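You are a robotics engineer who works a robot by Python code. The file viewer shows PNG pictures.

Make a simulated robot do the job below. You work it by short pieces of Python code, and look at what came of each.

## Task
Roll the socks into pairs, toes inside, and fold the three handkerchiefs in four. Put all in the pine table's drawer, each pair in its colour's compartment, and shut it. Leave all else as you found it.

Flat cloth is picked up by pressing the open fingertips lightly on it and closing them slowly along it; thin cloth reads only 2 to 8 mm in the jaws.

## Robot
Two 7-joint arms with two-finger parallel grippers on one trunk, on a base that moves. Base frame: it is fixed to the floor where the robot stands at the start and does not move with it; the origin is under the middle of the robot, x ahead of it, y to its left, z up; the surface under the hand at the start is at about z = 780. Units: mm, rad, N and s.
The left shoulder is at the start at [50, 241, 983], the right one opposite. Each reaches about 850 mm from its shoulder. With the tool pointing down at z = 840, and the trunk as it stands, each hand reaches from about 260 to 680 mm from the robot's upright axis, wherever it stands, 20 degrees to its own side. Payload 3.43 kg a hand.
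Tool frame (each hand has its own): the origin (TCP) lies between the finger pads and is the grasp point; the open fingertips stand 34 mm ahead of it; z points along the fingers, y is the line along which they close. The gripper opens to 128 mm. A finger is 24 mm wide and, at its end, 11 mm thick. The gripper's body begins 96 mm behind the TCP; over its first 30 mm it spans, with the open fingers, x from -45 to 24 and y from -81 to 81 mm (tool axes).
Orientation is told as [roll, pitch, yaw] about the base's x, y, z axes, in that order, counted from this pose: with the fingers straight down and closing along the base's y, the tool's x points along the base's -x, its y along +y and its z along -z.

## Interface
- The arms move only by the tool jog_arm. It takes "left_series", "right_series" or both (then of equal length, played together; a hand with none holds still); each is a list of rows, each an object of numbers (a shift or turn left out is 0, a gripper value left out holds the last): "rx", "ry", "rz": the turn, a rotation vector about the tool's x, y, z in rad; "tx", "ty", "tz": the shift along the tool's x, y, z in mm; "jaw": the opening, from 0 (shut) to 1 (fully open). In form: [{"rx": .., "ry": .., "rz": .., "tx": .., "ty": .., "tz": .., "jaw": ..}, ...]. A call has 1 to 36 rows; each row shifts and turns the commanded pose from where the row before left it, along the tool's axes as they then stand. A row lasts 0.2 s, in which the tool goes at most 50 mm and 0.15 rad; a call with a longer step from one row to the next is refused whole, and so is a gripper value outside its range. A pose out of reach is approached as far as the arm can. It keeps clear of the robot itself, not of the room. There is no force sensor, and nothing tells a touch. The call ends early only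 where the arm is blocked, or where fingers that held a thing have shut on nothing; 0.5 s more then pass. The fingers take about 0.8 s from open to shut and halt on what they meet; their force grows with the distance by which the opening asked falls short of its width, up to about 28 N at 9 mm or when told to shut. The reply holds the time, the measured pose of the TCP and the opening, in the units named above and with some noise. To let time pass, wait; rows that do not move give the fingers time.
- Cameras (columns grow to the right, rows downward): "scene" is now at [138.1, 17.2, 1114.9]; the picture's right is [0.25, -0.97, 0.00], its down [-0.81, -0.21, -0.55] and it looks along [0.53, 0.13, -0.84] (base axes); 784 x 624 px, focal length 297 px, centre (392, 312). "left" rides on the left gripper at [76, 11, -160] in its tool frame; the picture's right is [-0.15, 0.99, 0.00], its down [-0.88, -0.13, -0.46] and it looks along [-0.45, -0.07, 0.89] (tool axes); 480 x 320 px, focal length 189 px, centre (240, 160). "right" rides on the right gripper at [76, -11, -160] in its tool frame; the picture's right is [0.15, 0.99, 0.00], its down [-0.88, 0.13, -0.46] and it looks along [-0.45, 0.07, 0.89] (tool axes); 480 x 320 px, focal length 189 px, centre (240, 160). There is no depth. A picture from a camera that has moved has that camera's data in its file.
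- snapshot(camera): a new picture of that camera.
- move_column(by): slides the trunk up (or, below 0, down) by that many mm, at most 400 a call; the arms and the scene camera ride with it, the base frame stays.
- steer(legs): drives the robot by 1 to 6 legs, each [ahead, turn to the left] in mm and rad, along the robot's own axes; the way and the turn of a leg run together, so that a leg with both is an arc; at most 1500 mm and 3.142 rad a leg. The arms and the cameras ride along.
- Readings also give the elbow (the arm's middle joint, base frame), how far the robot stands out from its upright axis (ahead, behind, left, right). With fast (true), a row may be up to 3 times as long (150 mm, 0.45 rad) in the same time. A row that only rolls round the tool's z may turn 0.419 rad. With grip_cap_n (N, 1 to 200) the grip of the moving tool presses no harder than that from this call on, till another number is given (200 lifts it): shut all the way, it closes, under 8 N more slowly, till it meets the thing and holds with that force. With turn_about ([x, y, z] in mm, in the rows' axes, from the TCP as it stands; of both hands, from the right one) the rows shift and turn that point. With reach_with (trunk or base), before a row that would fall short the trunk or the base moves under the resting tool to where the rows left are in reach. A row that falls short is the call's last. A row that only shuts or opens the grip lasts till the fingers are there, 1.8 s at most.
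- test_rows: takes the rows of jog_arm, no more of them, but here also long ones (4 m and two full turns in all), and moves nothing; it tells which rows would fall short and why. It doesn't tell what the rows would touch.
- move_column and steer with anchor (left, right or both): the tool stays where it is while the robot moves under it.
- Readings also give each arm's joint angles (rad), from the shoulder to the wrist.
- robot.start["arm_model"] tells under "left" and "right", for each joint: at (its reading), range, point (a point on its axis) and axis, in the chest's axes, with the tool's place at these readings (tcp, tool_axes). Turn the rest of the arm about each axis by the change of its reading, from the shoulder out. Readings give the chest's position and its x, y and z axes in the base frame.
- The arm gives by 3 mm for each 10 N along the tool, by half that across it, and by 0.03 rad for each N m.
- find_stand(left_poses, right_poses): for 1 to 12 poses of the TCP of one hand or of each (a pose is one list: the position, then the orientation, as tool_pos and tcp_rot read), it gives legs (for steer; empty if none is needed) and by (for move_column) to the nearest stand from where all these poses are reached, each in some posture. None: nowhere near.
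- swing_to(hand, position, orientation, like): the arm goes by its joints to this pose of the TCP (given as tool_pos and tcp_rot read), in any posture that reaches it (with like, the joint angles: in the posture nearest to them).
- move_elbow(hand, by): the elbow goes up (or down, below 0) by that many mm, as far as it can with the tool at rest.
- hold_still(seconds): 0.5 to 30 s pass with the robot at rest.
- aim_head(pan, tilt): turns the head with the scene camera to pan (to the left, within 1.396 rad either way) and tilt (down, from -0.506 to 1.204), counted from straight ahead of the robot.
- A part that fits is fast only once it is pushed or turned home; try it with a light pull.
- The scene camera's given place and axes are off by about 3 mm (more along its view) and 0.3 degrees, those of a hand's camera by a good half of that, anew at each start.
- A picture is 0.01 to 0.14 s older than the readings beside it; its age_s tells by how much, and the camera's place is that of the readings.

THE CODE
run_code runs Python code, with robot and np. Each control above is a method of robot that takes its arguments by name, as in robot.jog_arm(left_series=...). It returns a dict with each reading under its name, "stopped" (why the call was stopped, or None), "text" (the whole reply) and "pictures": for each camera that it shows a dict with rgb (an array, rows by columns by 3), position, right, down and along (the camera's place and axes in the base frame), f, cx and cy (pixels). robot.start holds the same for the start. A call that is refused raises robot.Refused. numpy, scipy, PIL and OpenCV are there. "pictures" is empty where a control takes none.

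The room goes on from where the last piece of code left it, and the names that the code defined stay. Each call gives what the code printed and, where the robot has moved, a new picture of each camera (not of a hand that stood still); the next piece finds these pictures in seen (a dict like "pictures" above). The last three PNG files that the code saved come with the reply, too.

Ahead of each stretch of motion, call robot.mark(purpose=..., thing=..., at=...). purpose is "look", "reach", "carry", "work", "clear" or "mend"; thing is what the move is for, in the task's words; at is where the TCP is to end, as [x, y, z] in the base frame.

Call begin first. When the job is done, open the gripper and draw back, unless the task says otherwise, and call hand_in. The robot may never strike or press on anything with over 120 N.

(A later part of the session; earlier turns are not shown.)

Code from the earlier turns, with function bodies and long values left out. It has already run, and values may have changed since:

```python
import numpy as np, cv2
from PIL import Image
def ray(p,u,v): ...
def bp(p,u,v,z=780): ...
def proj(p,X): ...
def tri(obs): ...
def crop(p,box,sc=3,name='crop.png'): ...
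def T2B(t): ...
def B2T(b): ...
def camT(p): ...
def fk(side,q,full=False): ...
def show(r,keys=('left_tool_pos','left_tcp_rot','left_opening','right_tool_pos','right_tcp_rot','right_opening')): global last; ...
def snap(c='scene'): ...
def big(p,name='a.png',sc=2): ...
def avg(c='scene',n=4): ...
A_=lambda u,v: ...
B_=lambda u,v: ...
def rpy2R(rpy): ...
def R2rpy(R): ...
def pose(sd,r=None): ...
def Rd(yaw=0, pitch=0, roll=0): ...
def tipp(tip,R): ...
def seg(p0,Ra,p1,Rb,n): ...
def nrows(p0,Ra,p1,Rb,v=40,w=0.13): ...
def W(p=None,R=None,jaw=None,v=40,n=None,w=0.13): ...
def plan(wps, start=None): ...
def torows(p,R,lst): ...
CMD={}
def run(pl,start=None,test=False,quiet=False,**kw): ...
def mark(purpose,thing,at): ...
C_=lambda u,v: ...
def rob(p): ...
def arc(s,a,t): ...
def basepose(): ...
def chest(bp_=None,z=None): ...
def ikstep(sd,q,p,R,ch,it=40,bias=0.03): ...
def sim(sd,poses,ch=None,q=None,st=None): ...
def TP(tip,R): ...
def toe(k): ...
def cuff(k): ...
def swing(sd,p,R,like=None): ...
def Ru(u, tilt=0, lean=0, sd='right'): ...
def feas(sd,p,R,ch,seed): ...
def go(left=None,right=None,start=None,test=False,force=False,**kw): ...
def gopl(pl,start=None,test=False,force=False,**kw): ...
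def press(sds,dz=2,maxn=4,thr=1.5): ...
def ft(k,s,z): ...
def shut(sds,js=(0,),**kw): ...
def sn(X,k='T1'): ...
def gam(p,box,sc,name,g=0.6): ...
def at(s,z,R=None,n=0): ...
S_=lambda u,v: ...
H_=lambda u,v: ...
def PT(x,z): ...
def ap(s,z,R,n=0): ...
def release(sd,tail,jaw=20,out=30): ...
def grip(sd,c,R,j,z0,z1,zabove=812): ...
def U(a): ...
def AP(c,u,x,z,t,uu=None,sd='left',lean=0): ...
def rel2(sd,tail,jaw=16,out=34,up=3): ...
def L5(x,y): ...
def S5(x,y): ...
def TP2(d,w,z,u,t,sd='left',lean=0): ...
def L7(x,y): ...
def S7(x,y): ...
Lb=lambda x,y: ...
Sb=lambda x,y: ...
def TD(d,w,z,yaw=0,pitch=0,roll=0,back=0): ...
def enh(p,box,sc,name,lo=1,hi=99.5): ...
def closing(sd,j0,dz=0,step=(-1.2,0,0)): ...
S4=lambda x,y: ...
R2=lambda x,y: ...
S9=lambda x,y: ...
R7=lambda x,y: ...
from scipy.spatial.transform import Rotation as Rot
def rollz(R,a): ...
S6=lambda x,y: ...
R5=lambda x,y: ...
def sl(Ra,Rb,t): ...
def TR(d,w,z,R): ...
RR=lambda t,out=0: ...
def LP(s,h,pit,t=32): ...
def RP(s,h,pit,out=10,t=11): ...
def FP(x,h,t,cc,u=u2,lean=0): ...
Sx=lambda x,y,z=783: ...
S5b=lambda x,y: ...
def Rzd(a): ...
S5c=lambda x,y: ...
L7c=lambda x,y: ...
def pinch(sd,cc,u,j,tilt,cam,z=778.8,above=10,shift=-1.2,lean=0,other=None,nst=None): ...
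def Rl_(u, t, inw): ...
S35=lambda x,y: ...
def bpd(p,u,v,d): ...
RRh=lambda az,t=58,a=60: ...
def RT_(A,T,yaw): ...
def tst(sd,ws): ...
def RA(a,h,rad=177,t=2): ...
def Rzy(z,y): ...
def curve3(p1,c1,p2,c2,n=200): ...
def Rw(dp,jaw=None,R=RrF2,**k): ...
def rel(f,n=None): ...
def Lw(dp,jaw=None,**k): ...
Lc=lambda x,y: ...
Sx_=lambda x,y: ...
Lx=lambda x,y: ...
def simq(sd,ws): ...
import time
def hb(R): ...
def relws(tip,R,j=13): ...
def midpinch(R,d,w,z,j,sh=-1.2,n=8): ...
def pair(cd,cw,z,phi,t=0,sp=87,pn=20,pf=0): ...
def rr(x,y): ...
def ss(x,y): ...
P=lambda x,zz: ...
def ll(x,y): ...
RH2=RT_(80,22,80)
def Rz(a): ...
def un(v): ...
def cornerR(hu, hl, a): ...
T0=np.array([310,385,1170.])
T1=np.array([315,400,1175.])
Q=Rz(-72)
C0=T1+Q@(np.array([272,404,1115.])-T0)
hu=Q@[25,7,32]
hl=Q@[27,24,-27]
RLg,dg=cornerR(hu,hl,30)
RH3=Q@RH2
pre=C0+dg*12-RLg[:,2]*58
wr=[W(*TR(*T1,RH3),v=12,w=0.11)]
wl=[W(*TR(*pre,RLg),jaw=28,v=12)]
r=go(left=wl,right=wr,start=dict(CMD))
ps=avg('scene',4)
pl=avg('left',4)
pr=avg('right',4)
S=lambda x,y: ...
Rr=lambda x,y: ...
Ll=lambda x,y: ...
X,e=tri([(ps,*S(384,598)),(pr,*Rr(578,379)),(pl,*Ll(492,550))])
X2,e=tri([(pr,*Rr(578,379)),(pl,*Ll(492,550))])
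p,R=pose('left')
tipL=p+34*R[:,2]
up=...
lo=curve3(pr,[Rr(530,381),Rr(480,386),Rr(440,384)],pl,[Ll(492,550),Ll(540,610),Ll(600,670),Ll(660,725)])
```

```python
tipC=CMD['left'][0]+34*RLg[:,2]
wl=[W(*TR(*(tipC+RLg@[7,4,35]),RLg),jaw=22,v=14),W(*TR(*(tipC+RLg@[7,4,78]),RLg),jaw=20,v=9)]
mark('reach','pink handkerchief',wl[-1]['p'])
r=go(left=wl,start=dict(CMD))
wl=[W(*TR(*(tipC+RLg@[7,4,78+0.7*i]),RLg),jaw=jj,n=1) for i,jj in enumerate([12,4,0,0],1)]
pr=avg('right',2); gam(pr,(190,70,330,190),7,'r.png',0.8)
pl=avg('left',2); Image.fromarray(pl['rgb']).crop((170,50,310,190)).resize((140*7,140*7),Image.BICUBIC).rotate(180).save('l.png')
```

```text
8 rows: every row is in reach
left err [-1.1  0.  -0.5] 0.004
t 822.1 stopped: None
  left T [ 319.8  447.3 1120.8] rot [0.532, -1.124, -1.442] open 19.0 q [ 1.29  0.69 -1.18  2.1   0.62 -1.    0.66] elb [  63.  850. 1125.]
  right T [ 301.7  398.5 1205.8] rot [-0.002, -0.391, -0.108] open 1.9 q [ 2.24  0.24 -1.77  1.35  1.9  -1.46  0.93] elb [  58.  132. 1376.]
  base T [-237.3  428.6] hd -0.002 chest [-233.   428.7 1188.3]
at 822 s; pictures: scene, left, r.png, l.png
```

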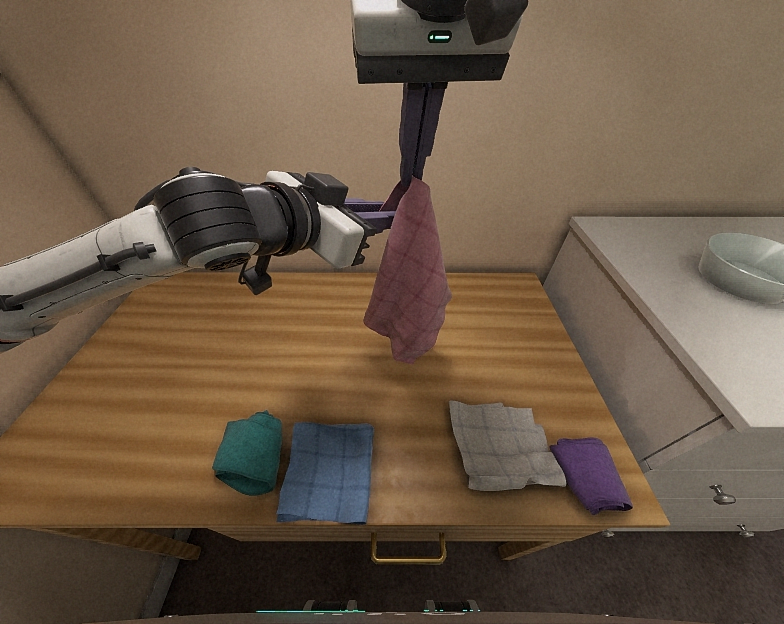

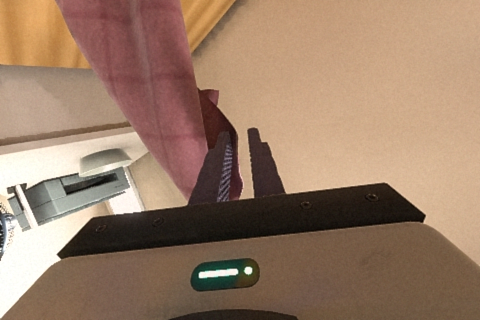

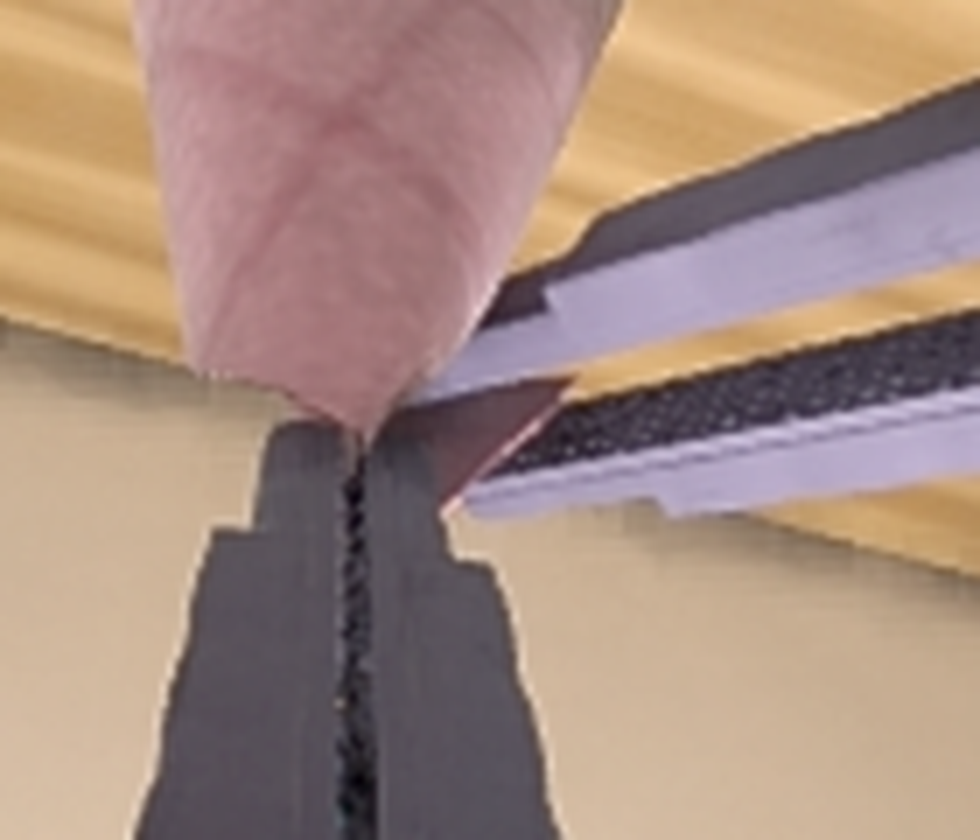

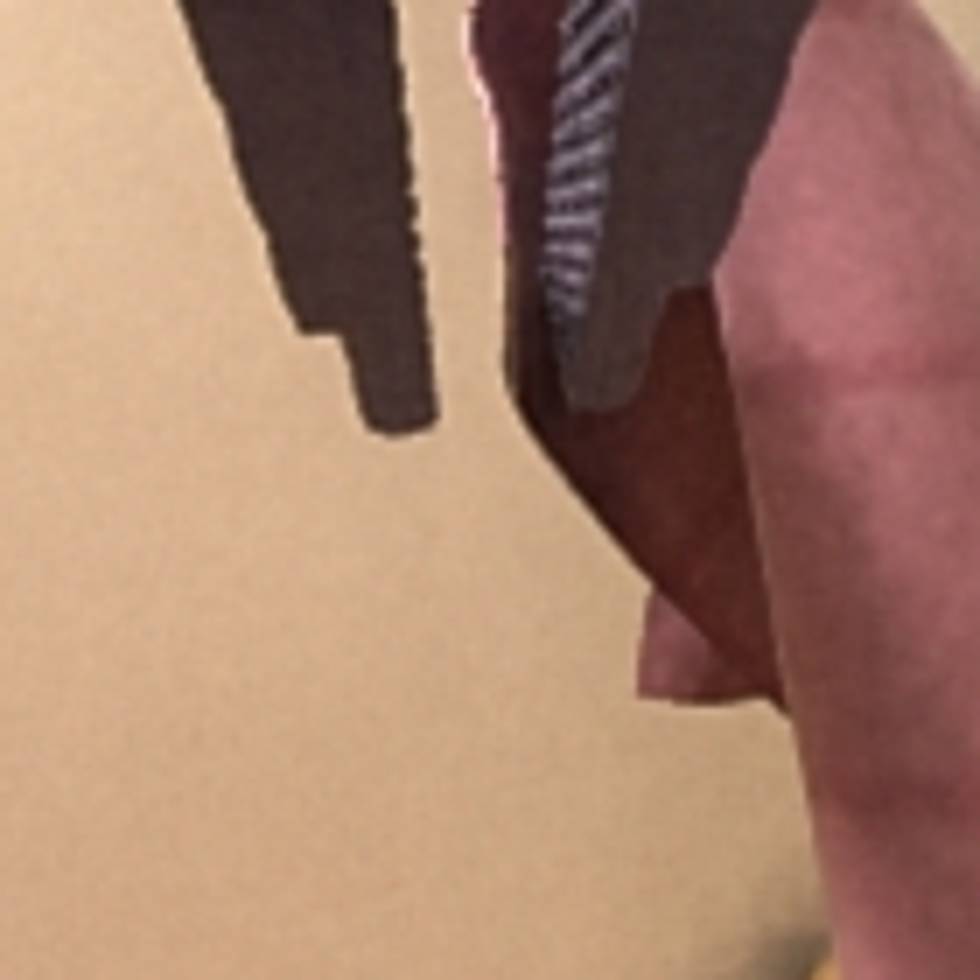

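```python
X2,e=tri([(pr,*Rr(575,380)),(pl,*Ll(507,385))]); p,R=pose('left'); tipL=p+34*R[:,2]
c=R.T@(X2-tipL); print(c,e)
dx=float(np.clip(c[0]-11,-4,6)); dz=float(np.clip(c[2]+24,-2,8))
wl=[W(*TR(*(tipC+RLg@[7+dx*min(i/2,1),4,78+dz*min(i/2,1)+0.6*i]),RLg),jaw=jj,n=1) for i,jj in enumerate([19,14,6,0,0],1)]
mark('work','pink handkerchief',wl[-1]['p'])
r=go(left=wl,start=dict(CMD))
```

```text
[ 14.96151927   2.93565554 -20.35438792] [array([-0.4, -1.2]), array([1.8, 0.6])]
5 rows: every row is in reach
left err [-0.8  0.2 -0.3] 0.004
t 824.0 stopped: None
  left T [ 324.5  445.6 1115. ] rot [0.532, -1.124, -1.442] open 1.9 q [ 1.27  0.68 -1.18  2.09  0.61 -0.99  0.66] elb [  64.  848. 1121.]
  right T [ 301.7  398.5 1205.8] rot [-0.002, -0.391, -0.108] open 1.9 q [ 2.24  0.24 -1.77  1.35  1.9  -1.46  0.93] elb [  58.  132. 1376.]
  base T [-237.3  428.6] hd -0.002 chest [-233.   428.6 1188.3]
at 824 s; pictures: scene, left
```

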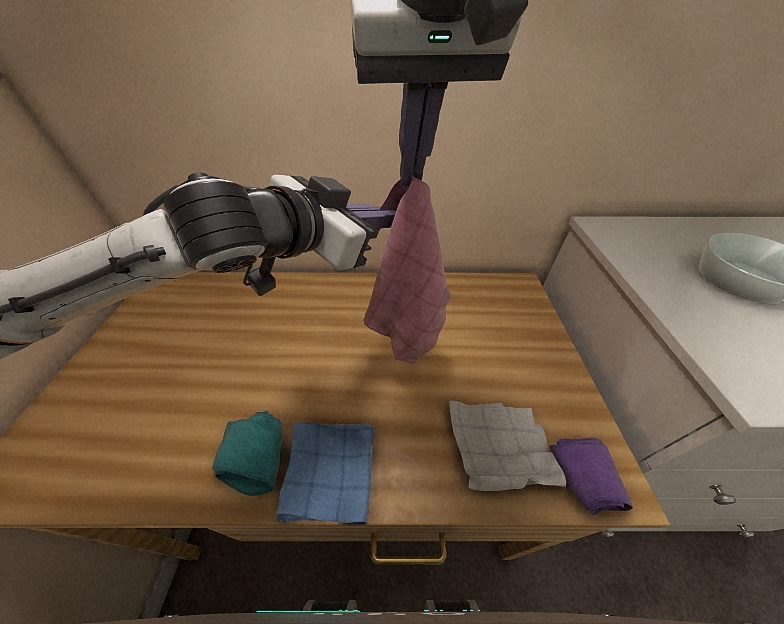

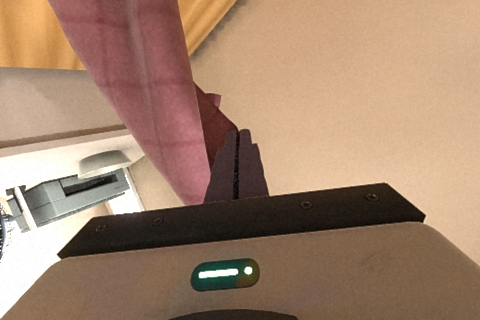

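```python
tL=CMD['left'][0]+34*CMD['left'][1][:,2]; tR=CMD['right'][0]+34*CMD['right'][1][:,2]; print(tL,tR,np.linalg.norm(tL-tR))
RLs=RT_(-90,14,-90); RRs=RT_(90,28,90)
RL0=CMD['left'][1]; RR0=CMD['right'][1]
Ls=[(345,448,1112),(328,470,1130),(305,487,1146)]; Rs=[(312,402,1166),(305,405,1157),(300,412,1150)]
wl=[W(*TR(*Ls[i],sl(RL0,RLs,(i+1)/3)),v=20,w=0.11) for i in range(3)]
wr=[W(*TR(*Rs[i],sl(RR0,RRs,(i+1)/3)),v=20,w=0.11) for i in range(3)]
print([np.linalg.norm(np.subtract(a,b)).round() for a,b in zip(Ls,Rs)])
r=go(left=wl,right=wr,start=dict(CMD),test=True); print(r['text']); print(simq('right',wr),simq('left',wl))
```

```text
[ 351.22013867  427.35175594 1102.56605086] [ 315.  400. 1175.] 85.47920206816316
[np.float64(78.0), np.float64(74.0), np.float64(75.0)]
15 rows: every row is in reach
every row is in reach
[ 1.88998229  0.37909443 -1.43616737  1.16026285  2.0750161  -1.54314449
 -0.6869904 ] [ 1.88006353  0.28990425 -1.34450365  1.05195891  1.85637502 -1.80248276
 -0.69406199]
at 825 s; pictures: scene
```

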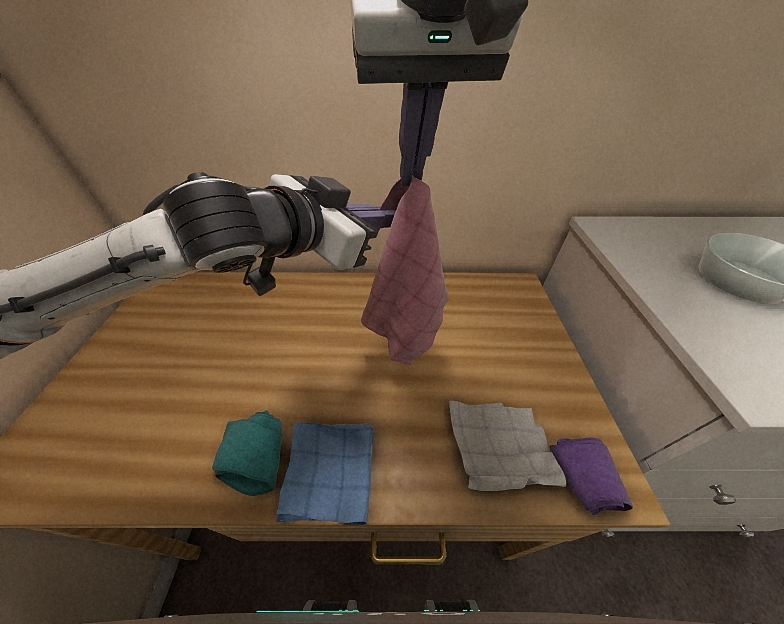

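```python
mark('work','pink handkerchief',wr[-1]['p'])
r=go(left=wl,right=wr,start=dict(CMD)); time.sleep(1.2)
ps=avg('scene',4); gam(ps,(320,160,470,280),7,'a.png',0.6)
pl=avg('left',3); big(pl,'l.png',2)
pr=avg('right',3); big(pr,'r.png',2)
```

```text
15 rows: every row is in reach
left err [-1.4 -0.1 -0.7] 0.002
right err [-0.1 -0.1 -1.1] 0.011
t 828.1 stopped: None
  left T [ 303.6  495.2 1178.3] rot [-0.002, -0.243, -1.826] open 1.9 q [ 1.83  0.28 -1.24  1.06  1.78 -1.85 -0.67] elb [ 109.  737. 1272.]
  right T [ 299.9  396.  1178.9] rot [-0.007, -0.494, 1.325] open 1.9 q [ 1.91  0.38 -1.47  1.16  2.1  -1.52 -0.7 ] elb [  94.   89. 1287.]
  base T [-237.3  428.6] hd -0.002 chest [-233.   428.5 1188.3]
at 831 s; pictures: scene, right, left, a.png, l.png, r.png
```

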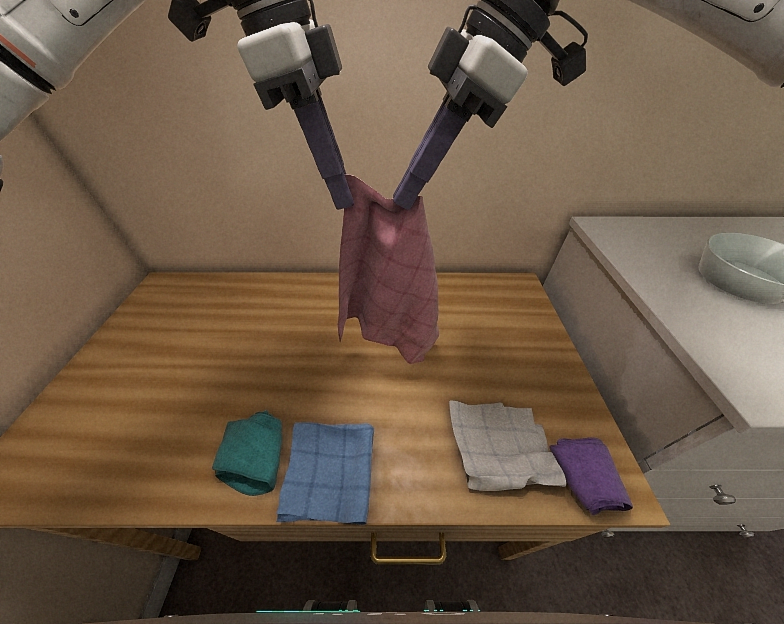

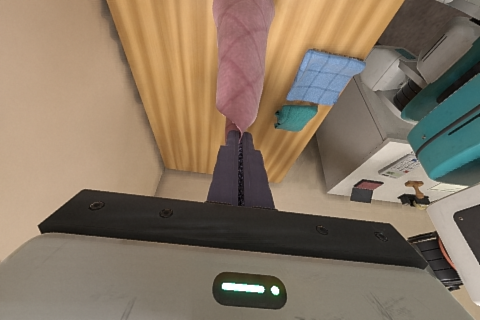

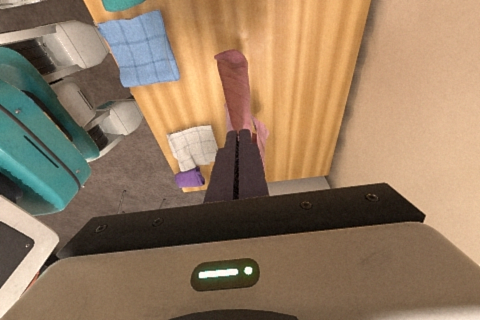

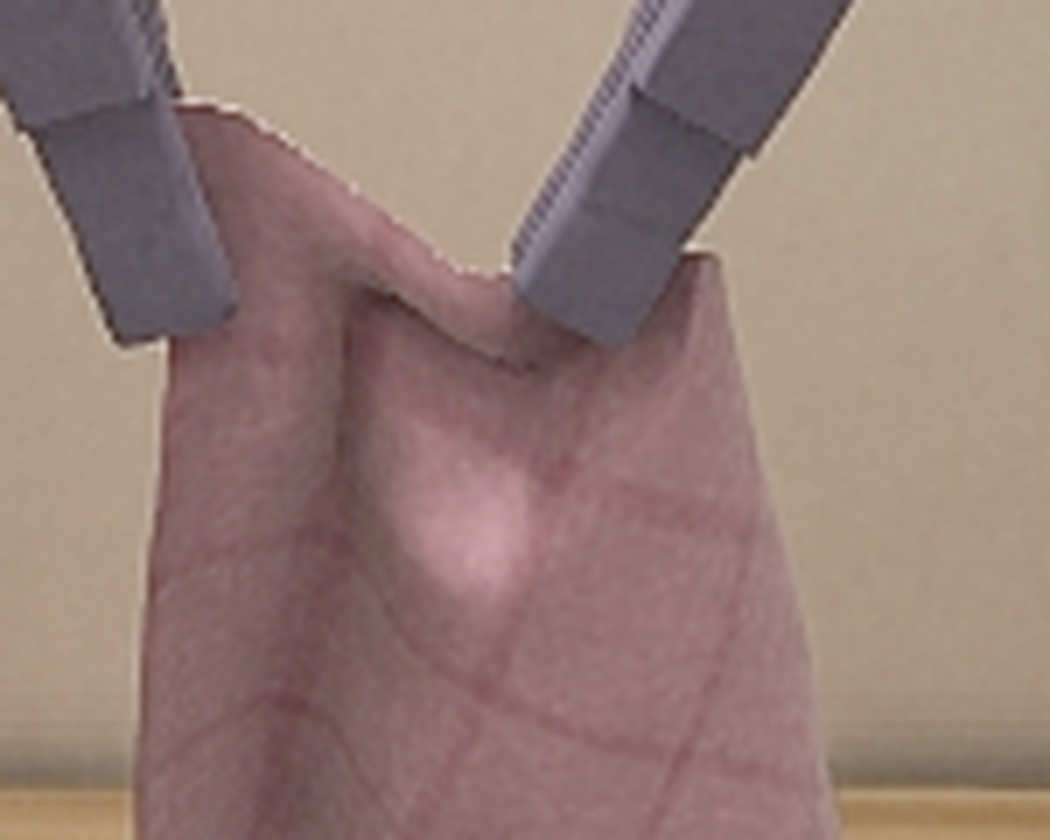

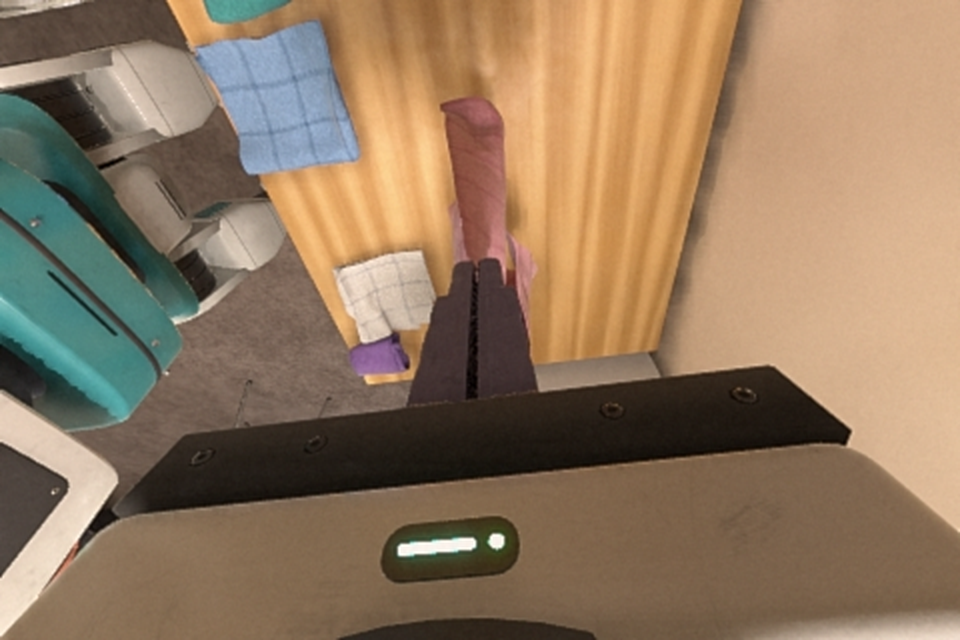

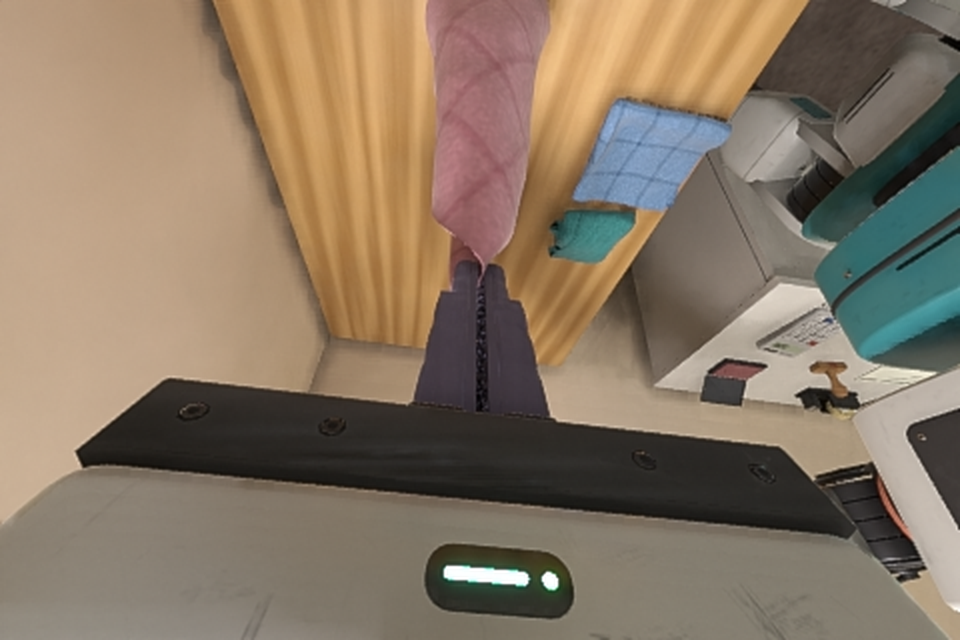

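```python
mark('work','pink handkerchief',[300,320,1200])
wr=[W(*TR(300,410.5,1152,RRs),jaw=0,n=1),W(*TR(300,409,1155,RRs),jaw=0,n=1),W(*TR(301,404,1166,RRs),jaw=0,n=3),W(*TR(303,335,1171,RRs),jaw=0,v=7)]
r=go(right=wr,start=dict(CMD),grip_cap_n=2)
ps=avg('scene',4); gam(ps,(320,150,500,270),6,'a.png',0.6)
```

```text
15 rows: every row is in reach
right err [-0.7  1.7 -0.5] 0.013
t 834.0 stopped: None
  left T [ 303.5  493.3 1178.3] rot [0.0, -0.246, -1.826] open 1.9 q [ 1.83  0.28 -1.24  1.06  1.78 -1.85 -0.67] elb [ 109.  736. 1271.]
  right T [ 302.3  320.8 1200.5] rot [-0.007, -0.497, 1.326] open 1.9 q [ 1.93  0.52 -1.45  1.15  2.13 -1.63 -0.81] elb [  76.   50. 1289.]
  base T [-237.3  428.6] hd -0.002 chest [-233.1  428.5 1187.7]
at 835 s; pictures: scene, right, a.png
```

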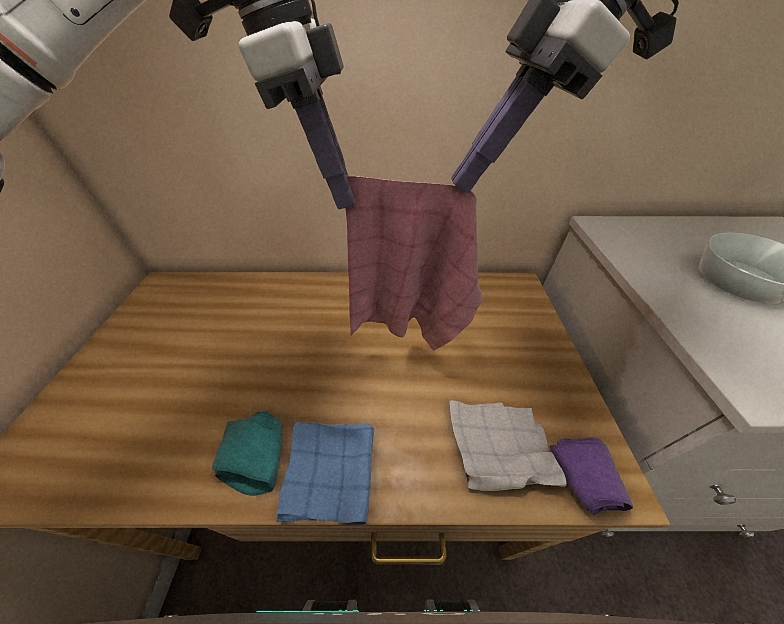

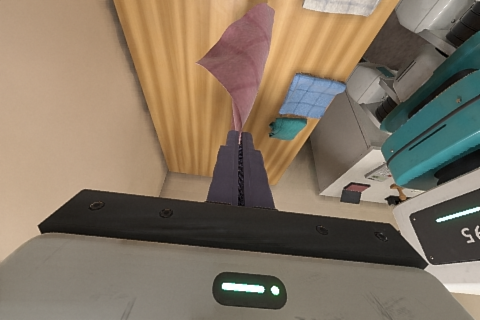

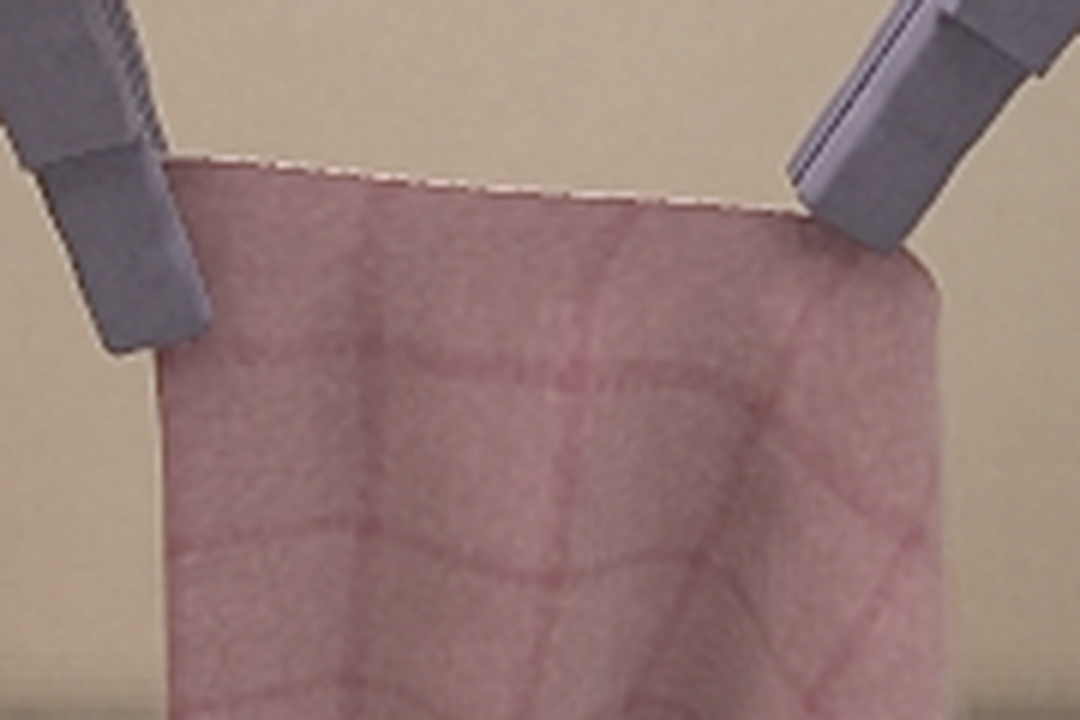

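```python
RLh=RT_(90,12,-90); RRv=RT_(90,62,90)
def hemexit(tip,R): return np.array(tip)+R@[-12,0,-38]
Lp=[(292,482,1160),(275,476,1176),(258,470,1190)]
angs=[28,52,75]; wl=[];wr=[]
for i in range(3):
    Rl=sl(RLs,RLh,(i+1)/3); Rr_=sl(RRs,RRv,(i+1)/3); e=hemexit(Lp[i],Rl)
    a=np.radians(angs[i]); q=e+149*np.array([0,-np.cos(a),-np.sin(a)])
    tip=q-Rr_@[8,0,-2]
    wl.append(W(*TR(*Lp[i],Rl),v=20,w=0.11)); wr.append(W(*TR(*tip,Rr_),v=20,w=0.11)); print(e.round(),tip.round())
e0=hemexit(CMD['left'][0]+34*RLs[:,2],RLs); q0=CMD['right'][0]+34*RRs[:,2]+RRs@[8,0,-2]; print(e0,q0,np.linalg.norm(e0-q0))
r=go(left=wl,right=wr,start=dict(CMD),test=True); print(r['text']); print(simq('right',wr),simq('left',wl))
w2=wr+[W(*TR(258,425,950,RT_(90,68,90)))]
print(tst('right',w2),simq('right',w2))
```

```text
[ 292.  474. 1199.] [ 292.  349. 1133.]
[ 275.  462. 1213.] [ 275.  377. 1101.]
[ 258.  450. 1225.] [ 258.  417. 1087.]
[ 305.          484.54948332 1185.77430035] [ 303.          326.99747613 1169.01012268] 158.45400790451254
9 rows: every row is in reach
every row is in reach
[ 1.4120423   0.8057822  -1.26831208  1.65526176  2.27369753 -0.99608999
 -0.9203808 ] [ 2.21802001 -0.06697327 -1.80939148  0.82326048  2.09085684 -1.97569061
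 -0.71988303]
(13, 'every row is in reach') [ 1.0356004   0.76048266 -1.22681775  1.55798714  2.29654957 -0.8759177
 -1.29495972]
at 837 s; pictures: scene
```

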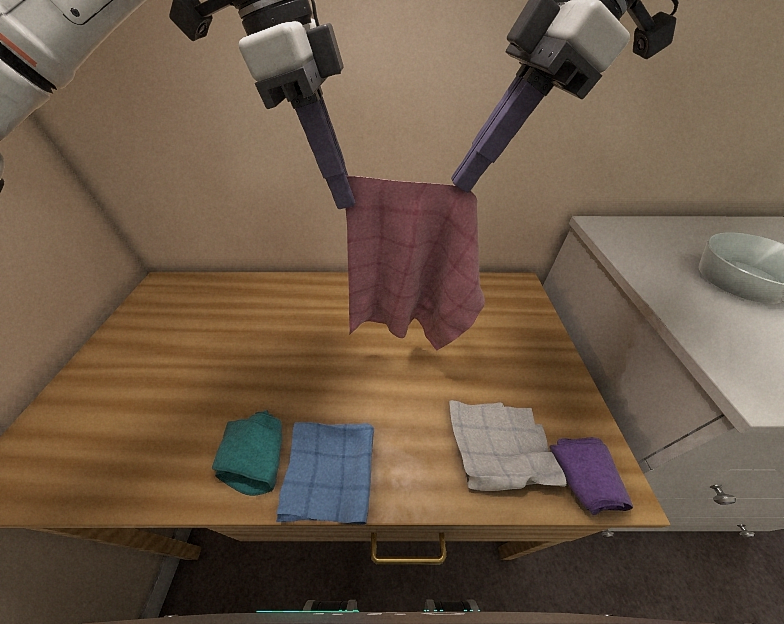

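```python
RLh=RT_(90,3,-90); wl=[];wr=[]
for i in range(3):
    Rl=sl(RLs,RLh,(i+1)/3); Rr_=sl(RRs,RRv,(i+1)/3); e=hemexit(Lp[i],Rl)
    a=np.radians(angs[i]); q=e+149*np.array([0,-np.cos(a),-np.sin(a)])
    tip=q-Rr_@[8,0,-2]
    wl.append(W(*TR(*Lp[i],Rl),v=18,w=0.1)); wr.append(W(*TR(*tip,Rr_),v=18,w=0.1))
mark('work','pink handkerchief',wr[-1]['p'])
r=go(left=wl,right=wr,start=dict(CMD)); time.sleep(1.2)
ps=avg('scene',4); gam(ps,(300,140,480,400),4,'a.png',0.6)
pr=avg('right',3); big(pr,'r.png',2)
```

```text
9 rows: every row is in reach
left err [-0.9  0.1 -1.6] 0.003
right err [-1.1  0.1 -0.5] 0.011
t 839.6 stopped: None
  left T [ 257.1  468.3 1222.4] rot [0.0, 0.052, -1.824] open 1.9 q [ 2.13  0.09 -1.59  0.97  2.   -1.94 -0.62] elb [  81.  676. 1353.]
  right T [ 256.9  393.1 1105. ] rot [-0.011, -1.091, 1.328] open 1.9 q [ 1.44  0.8  -1.31  1.66  2.3  -0.97 -0.94] elb [  45.  -22. 1163.]
  base T [-237.3  428.6] hd -0.002 chest [-233.   428.8 1188.5]
at 842 s; pictures: scene, right, left, a.png, r.png
```

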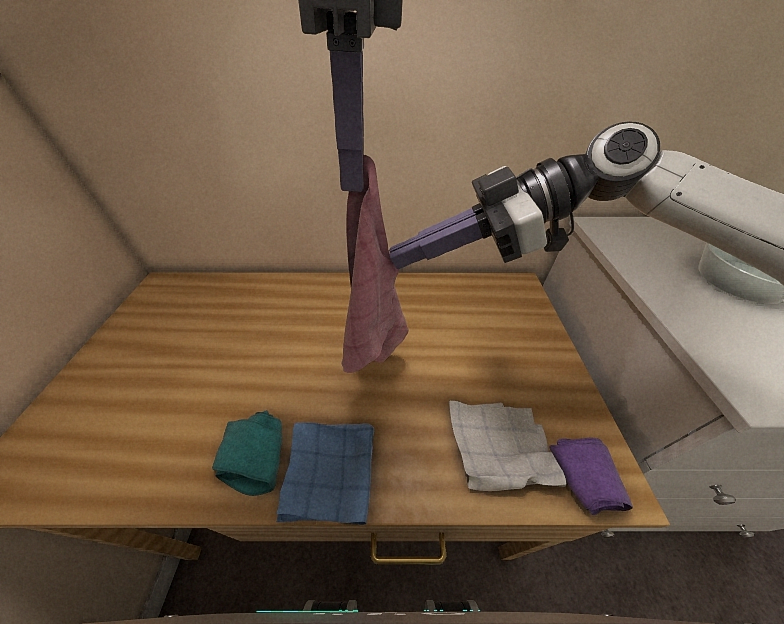

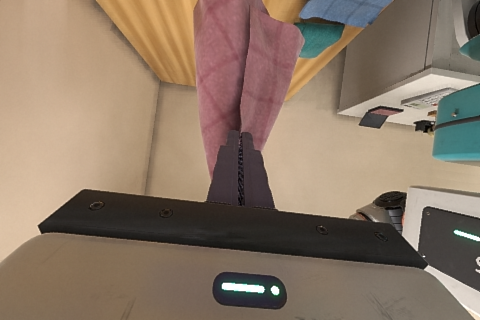

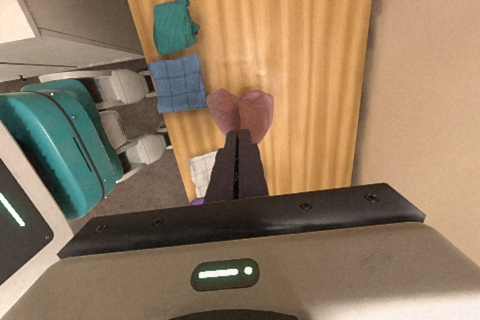

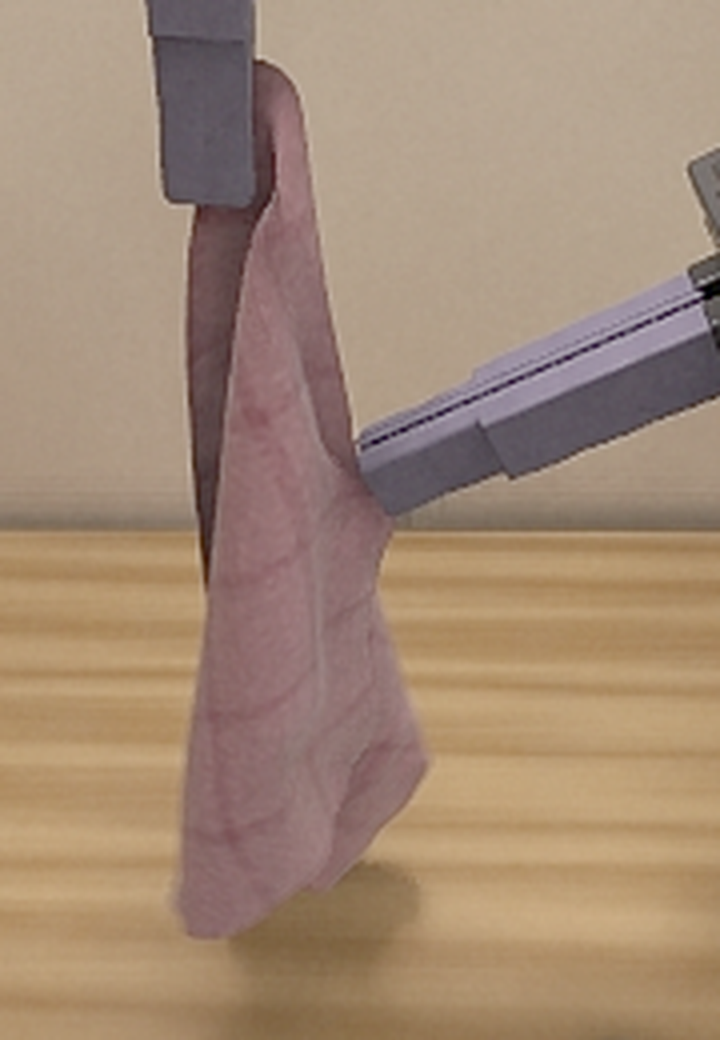

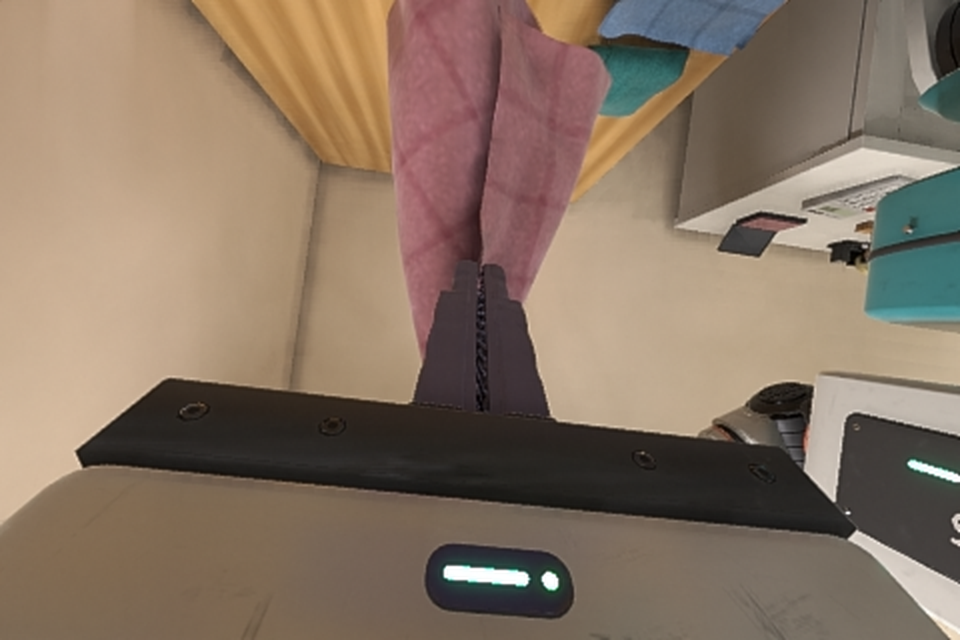

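```python
RRa=RT_(85,72,85)
t0=CMD['right'][0]+34*CMD['right'][1][:,2]
wr=[W(*TR(*(t0+[0,6,0]),RRv),jaw=12,n=2),W(*TR(*(t0+[0,4,-10]),RRv),jaw=24,n=2),W(*TR(256,392,1030,sl(RRv,RRa,0.5)),jaw=26,v=25),W(*TR(255,385,975,RRa),jaw=26,v=22)]
mark('reach','pink handkerchief',wr[-1]['p'])
r=go(right=wr,start=dict(CMD),grip_cap_n=200); time.sleep(1.8)
ps=avg('scene',4); gam(ps,(310,240,450,390),7,'a.png',0.6)
pr=avg('right',4); Image.fromarray(pr['rgb']).crop((140,20,340,200)).resize((200*5,180*5),Image.BICUBIC).rotate(180).save('r.png')
pl=avg('left',4); gam(pl,(190,60,300,170),8,'l.png',0.8)
```

```text
10 rows: every row is in reach
right err [ 0.7  0.1 -1.6] 0.01
t 844.1 stopped: None
  left T [ 257.1  468.2 1223.5] rot [0.0, 0.051, -1.824] open 1.9 q [ 2.13  0.09 -1.59  0.97  2.   -1.94 -0.62] elb [  81.  676. 1353.]
  right T [252.9 352.9 983.9] rot [-0.026, -1.26, 1.257] open 26.7 q [ 1.03  0.92 -1.25  1.66  2.46 -0.8  -1.4 ] elb [  -8.  -48. 1089.]
  base T [-237.3  428.6] hd -0.002 chest [-233.   428.6 1188. ]
at 847 s; pictures: scene, right, a.png, r.png, l.png
```

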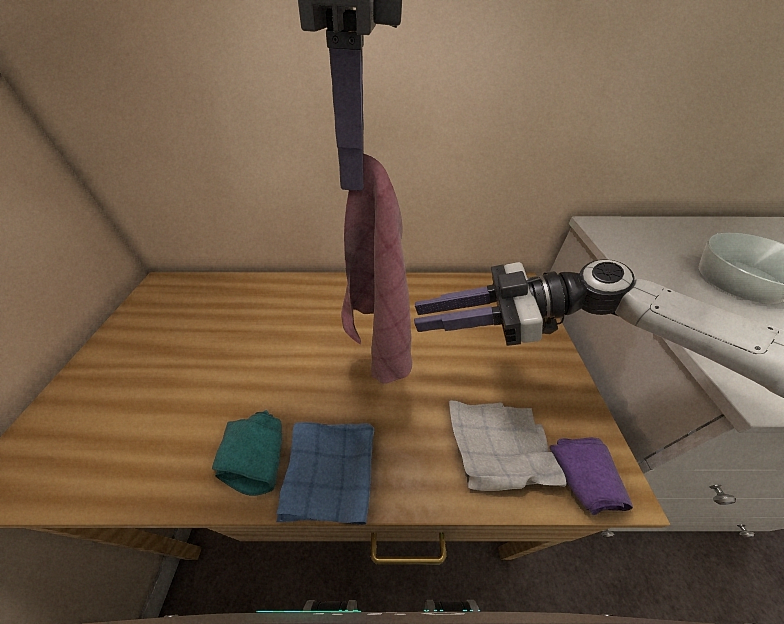

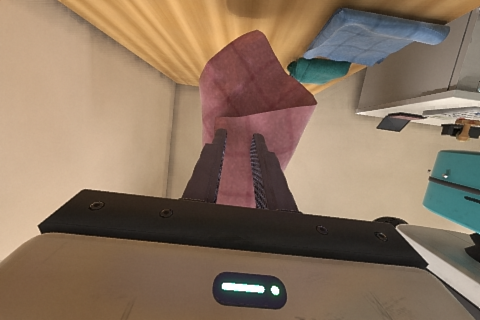

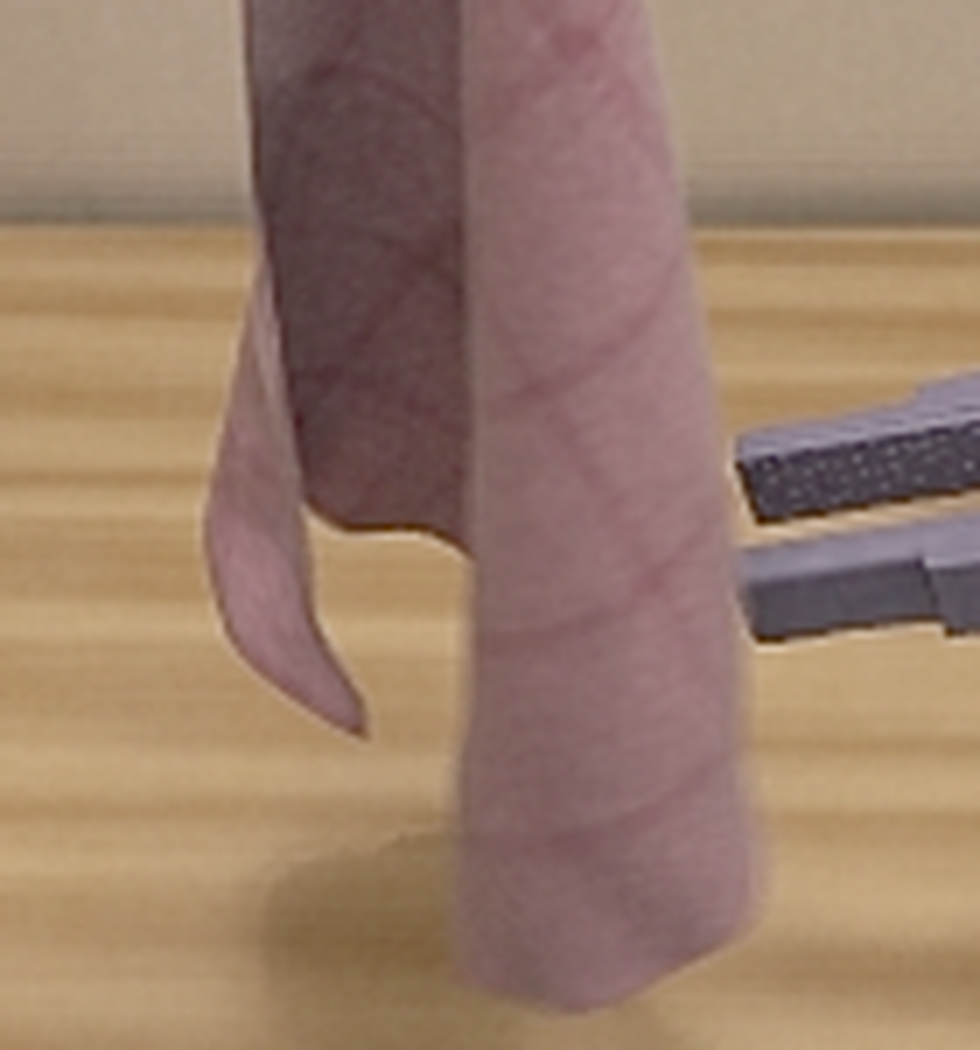

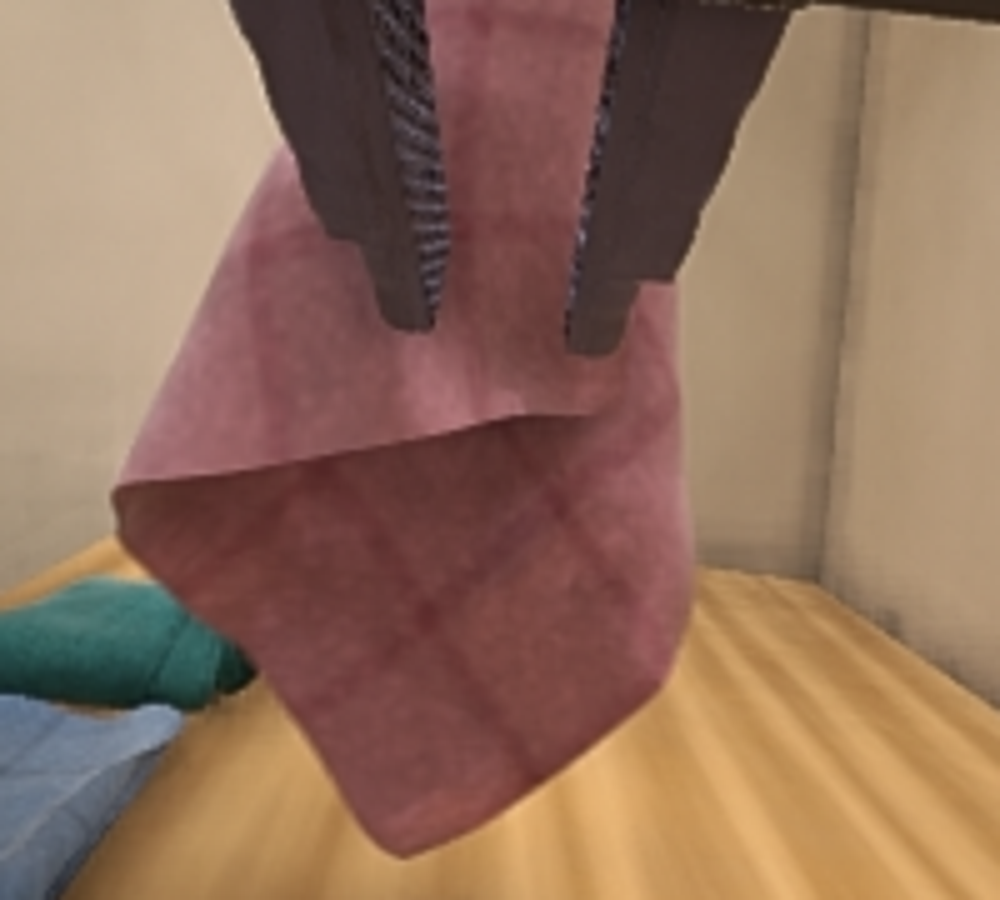

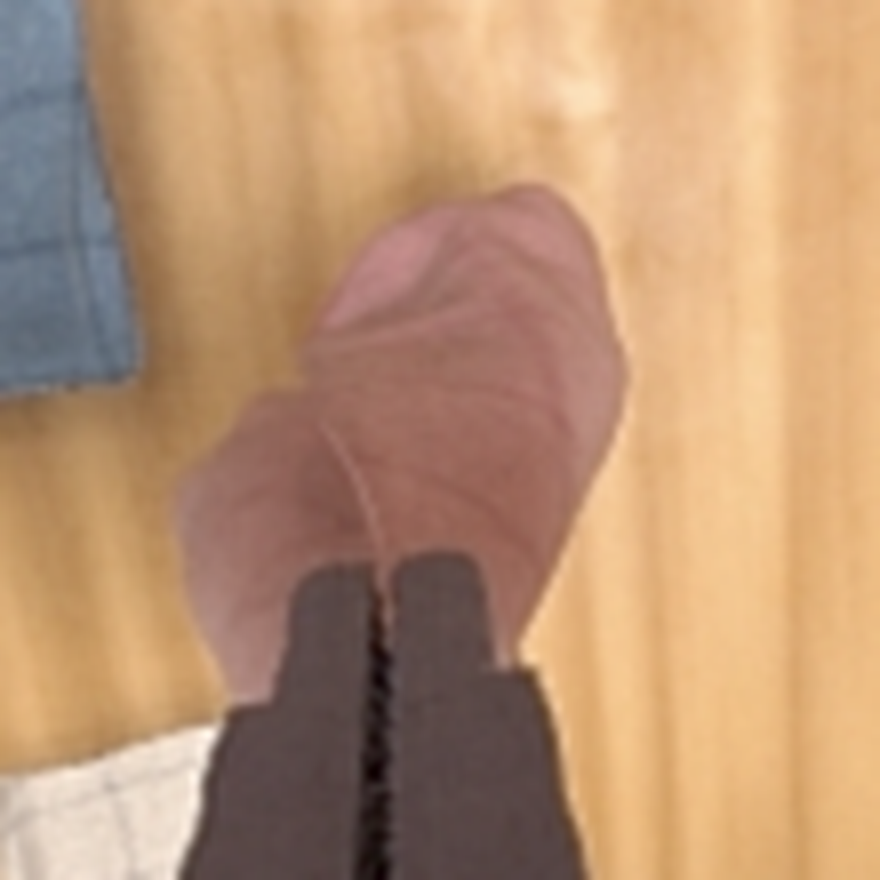

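```python
time.sleep(1.5)
ps=avg('scene',4); gam(ps,(310,140,450,390),4,'a.png',0.6)
pr=avg('right',5); enh(pr,(180,60,330,200),7,'r.png'); Image.open('r.png').rotate(180).save('r.png')
Rr=lambda x,y:(340-x/5-.5,200-y/5-.5)
print(pr['position'])
for q in [(600,413),(520,415),(400,440),(250,470),(115,490)]:
    print(q,[bp(pr,*Rr(*q),z).round() for z in (915,925,935,945,950)])
```

```text
[249.24582394 176.67659508 961.9       ]
(600, 413) [array([ 388., 1095.,  915.]), array([358., 899., 925.]), array([329., 704., 935.]), array([299., 508., 945.]), array([284., 410., 950.])]
(520, 415) [array([299., 897., 915.]), array([288., 744., 925.]), array([278., 590., 935.]), array([267., 436., 945.]), array([262., 360., 950.])]
(400, 440) [array([227., 612., 915.]), array([232., 519., 925.]), array([237., 426., 935.]), array([241., 334., 945.]), array([244., 287., 950.])]
(250, 470) [array([191., 472., 915.]), array([204., 409., 925.]), array([216., 346., 935.]), array([228., 283., 945.]), array([235., 252., 950.])]
(115, 490) [array([172., 414., 915.]), array([188., 364., 925.]), array([205., 313., 935.]), array([221., 262., 945.]), array([230., 237., 950.])]
at 848 s; pictures: a.png, r.png
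```

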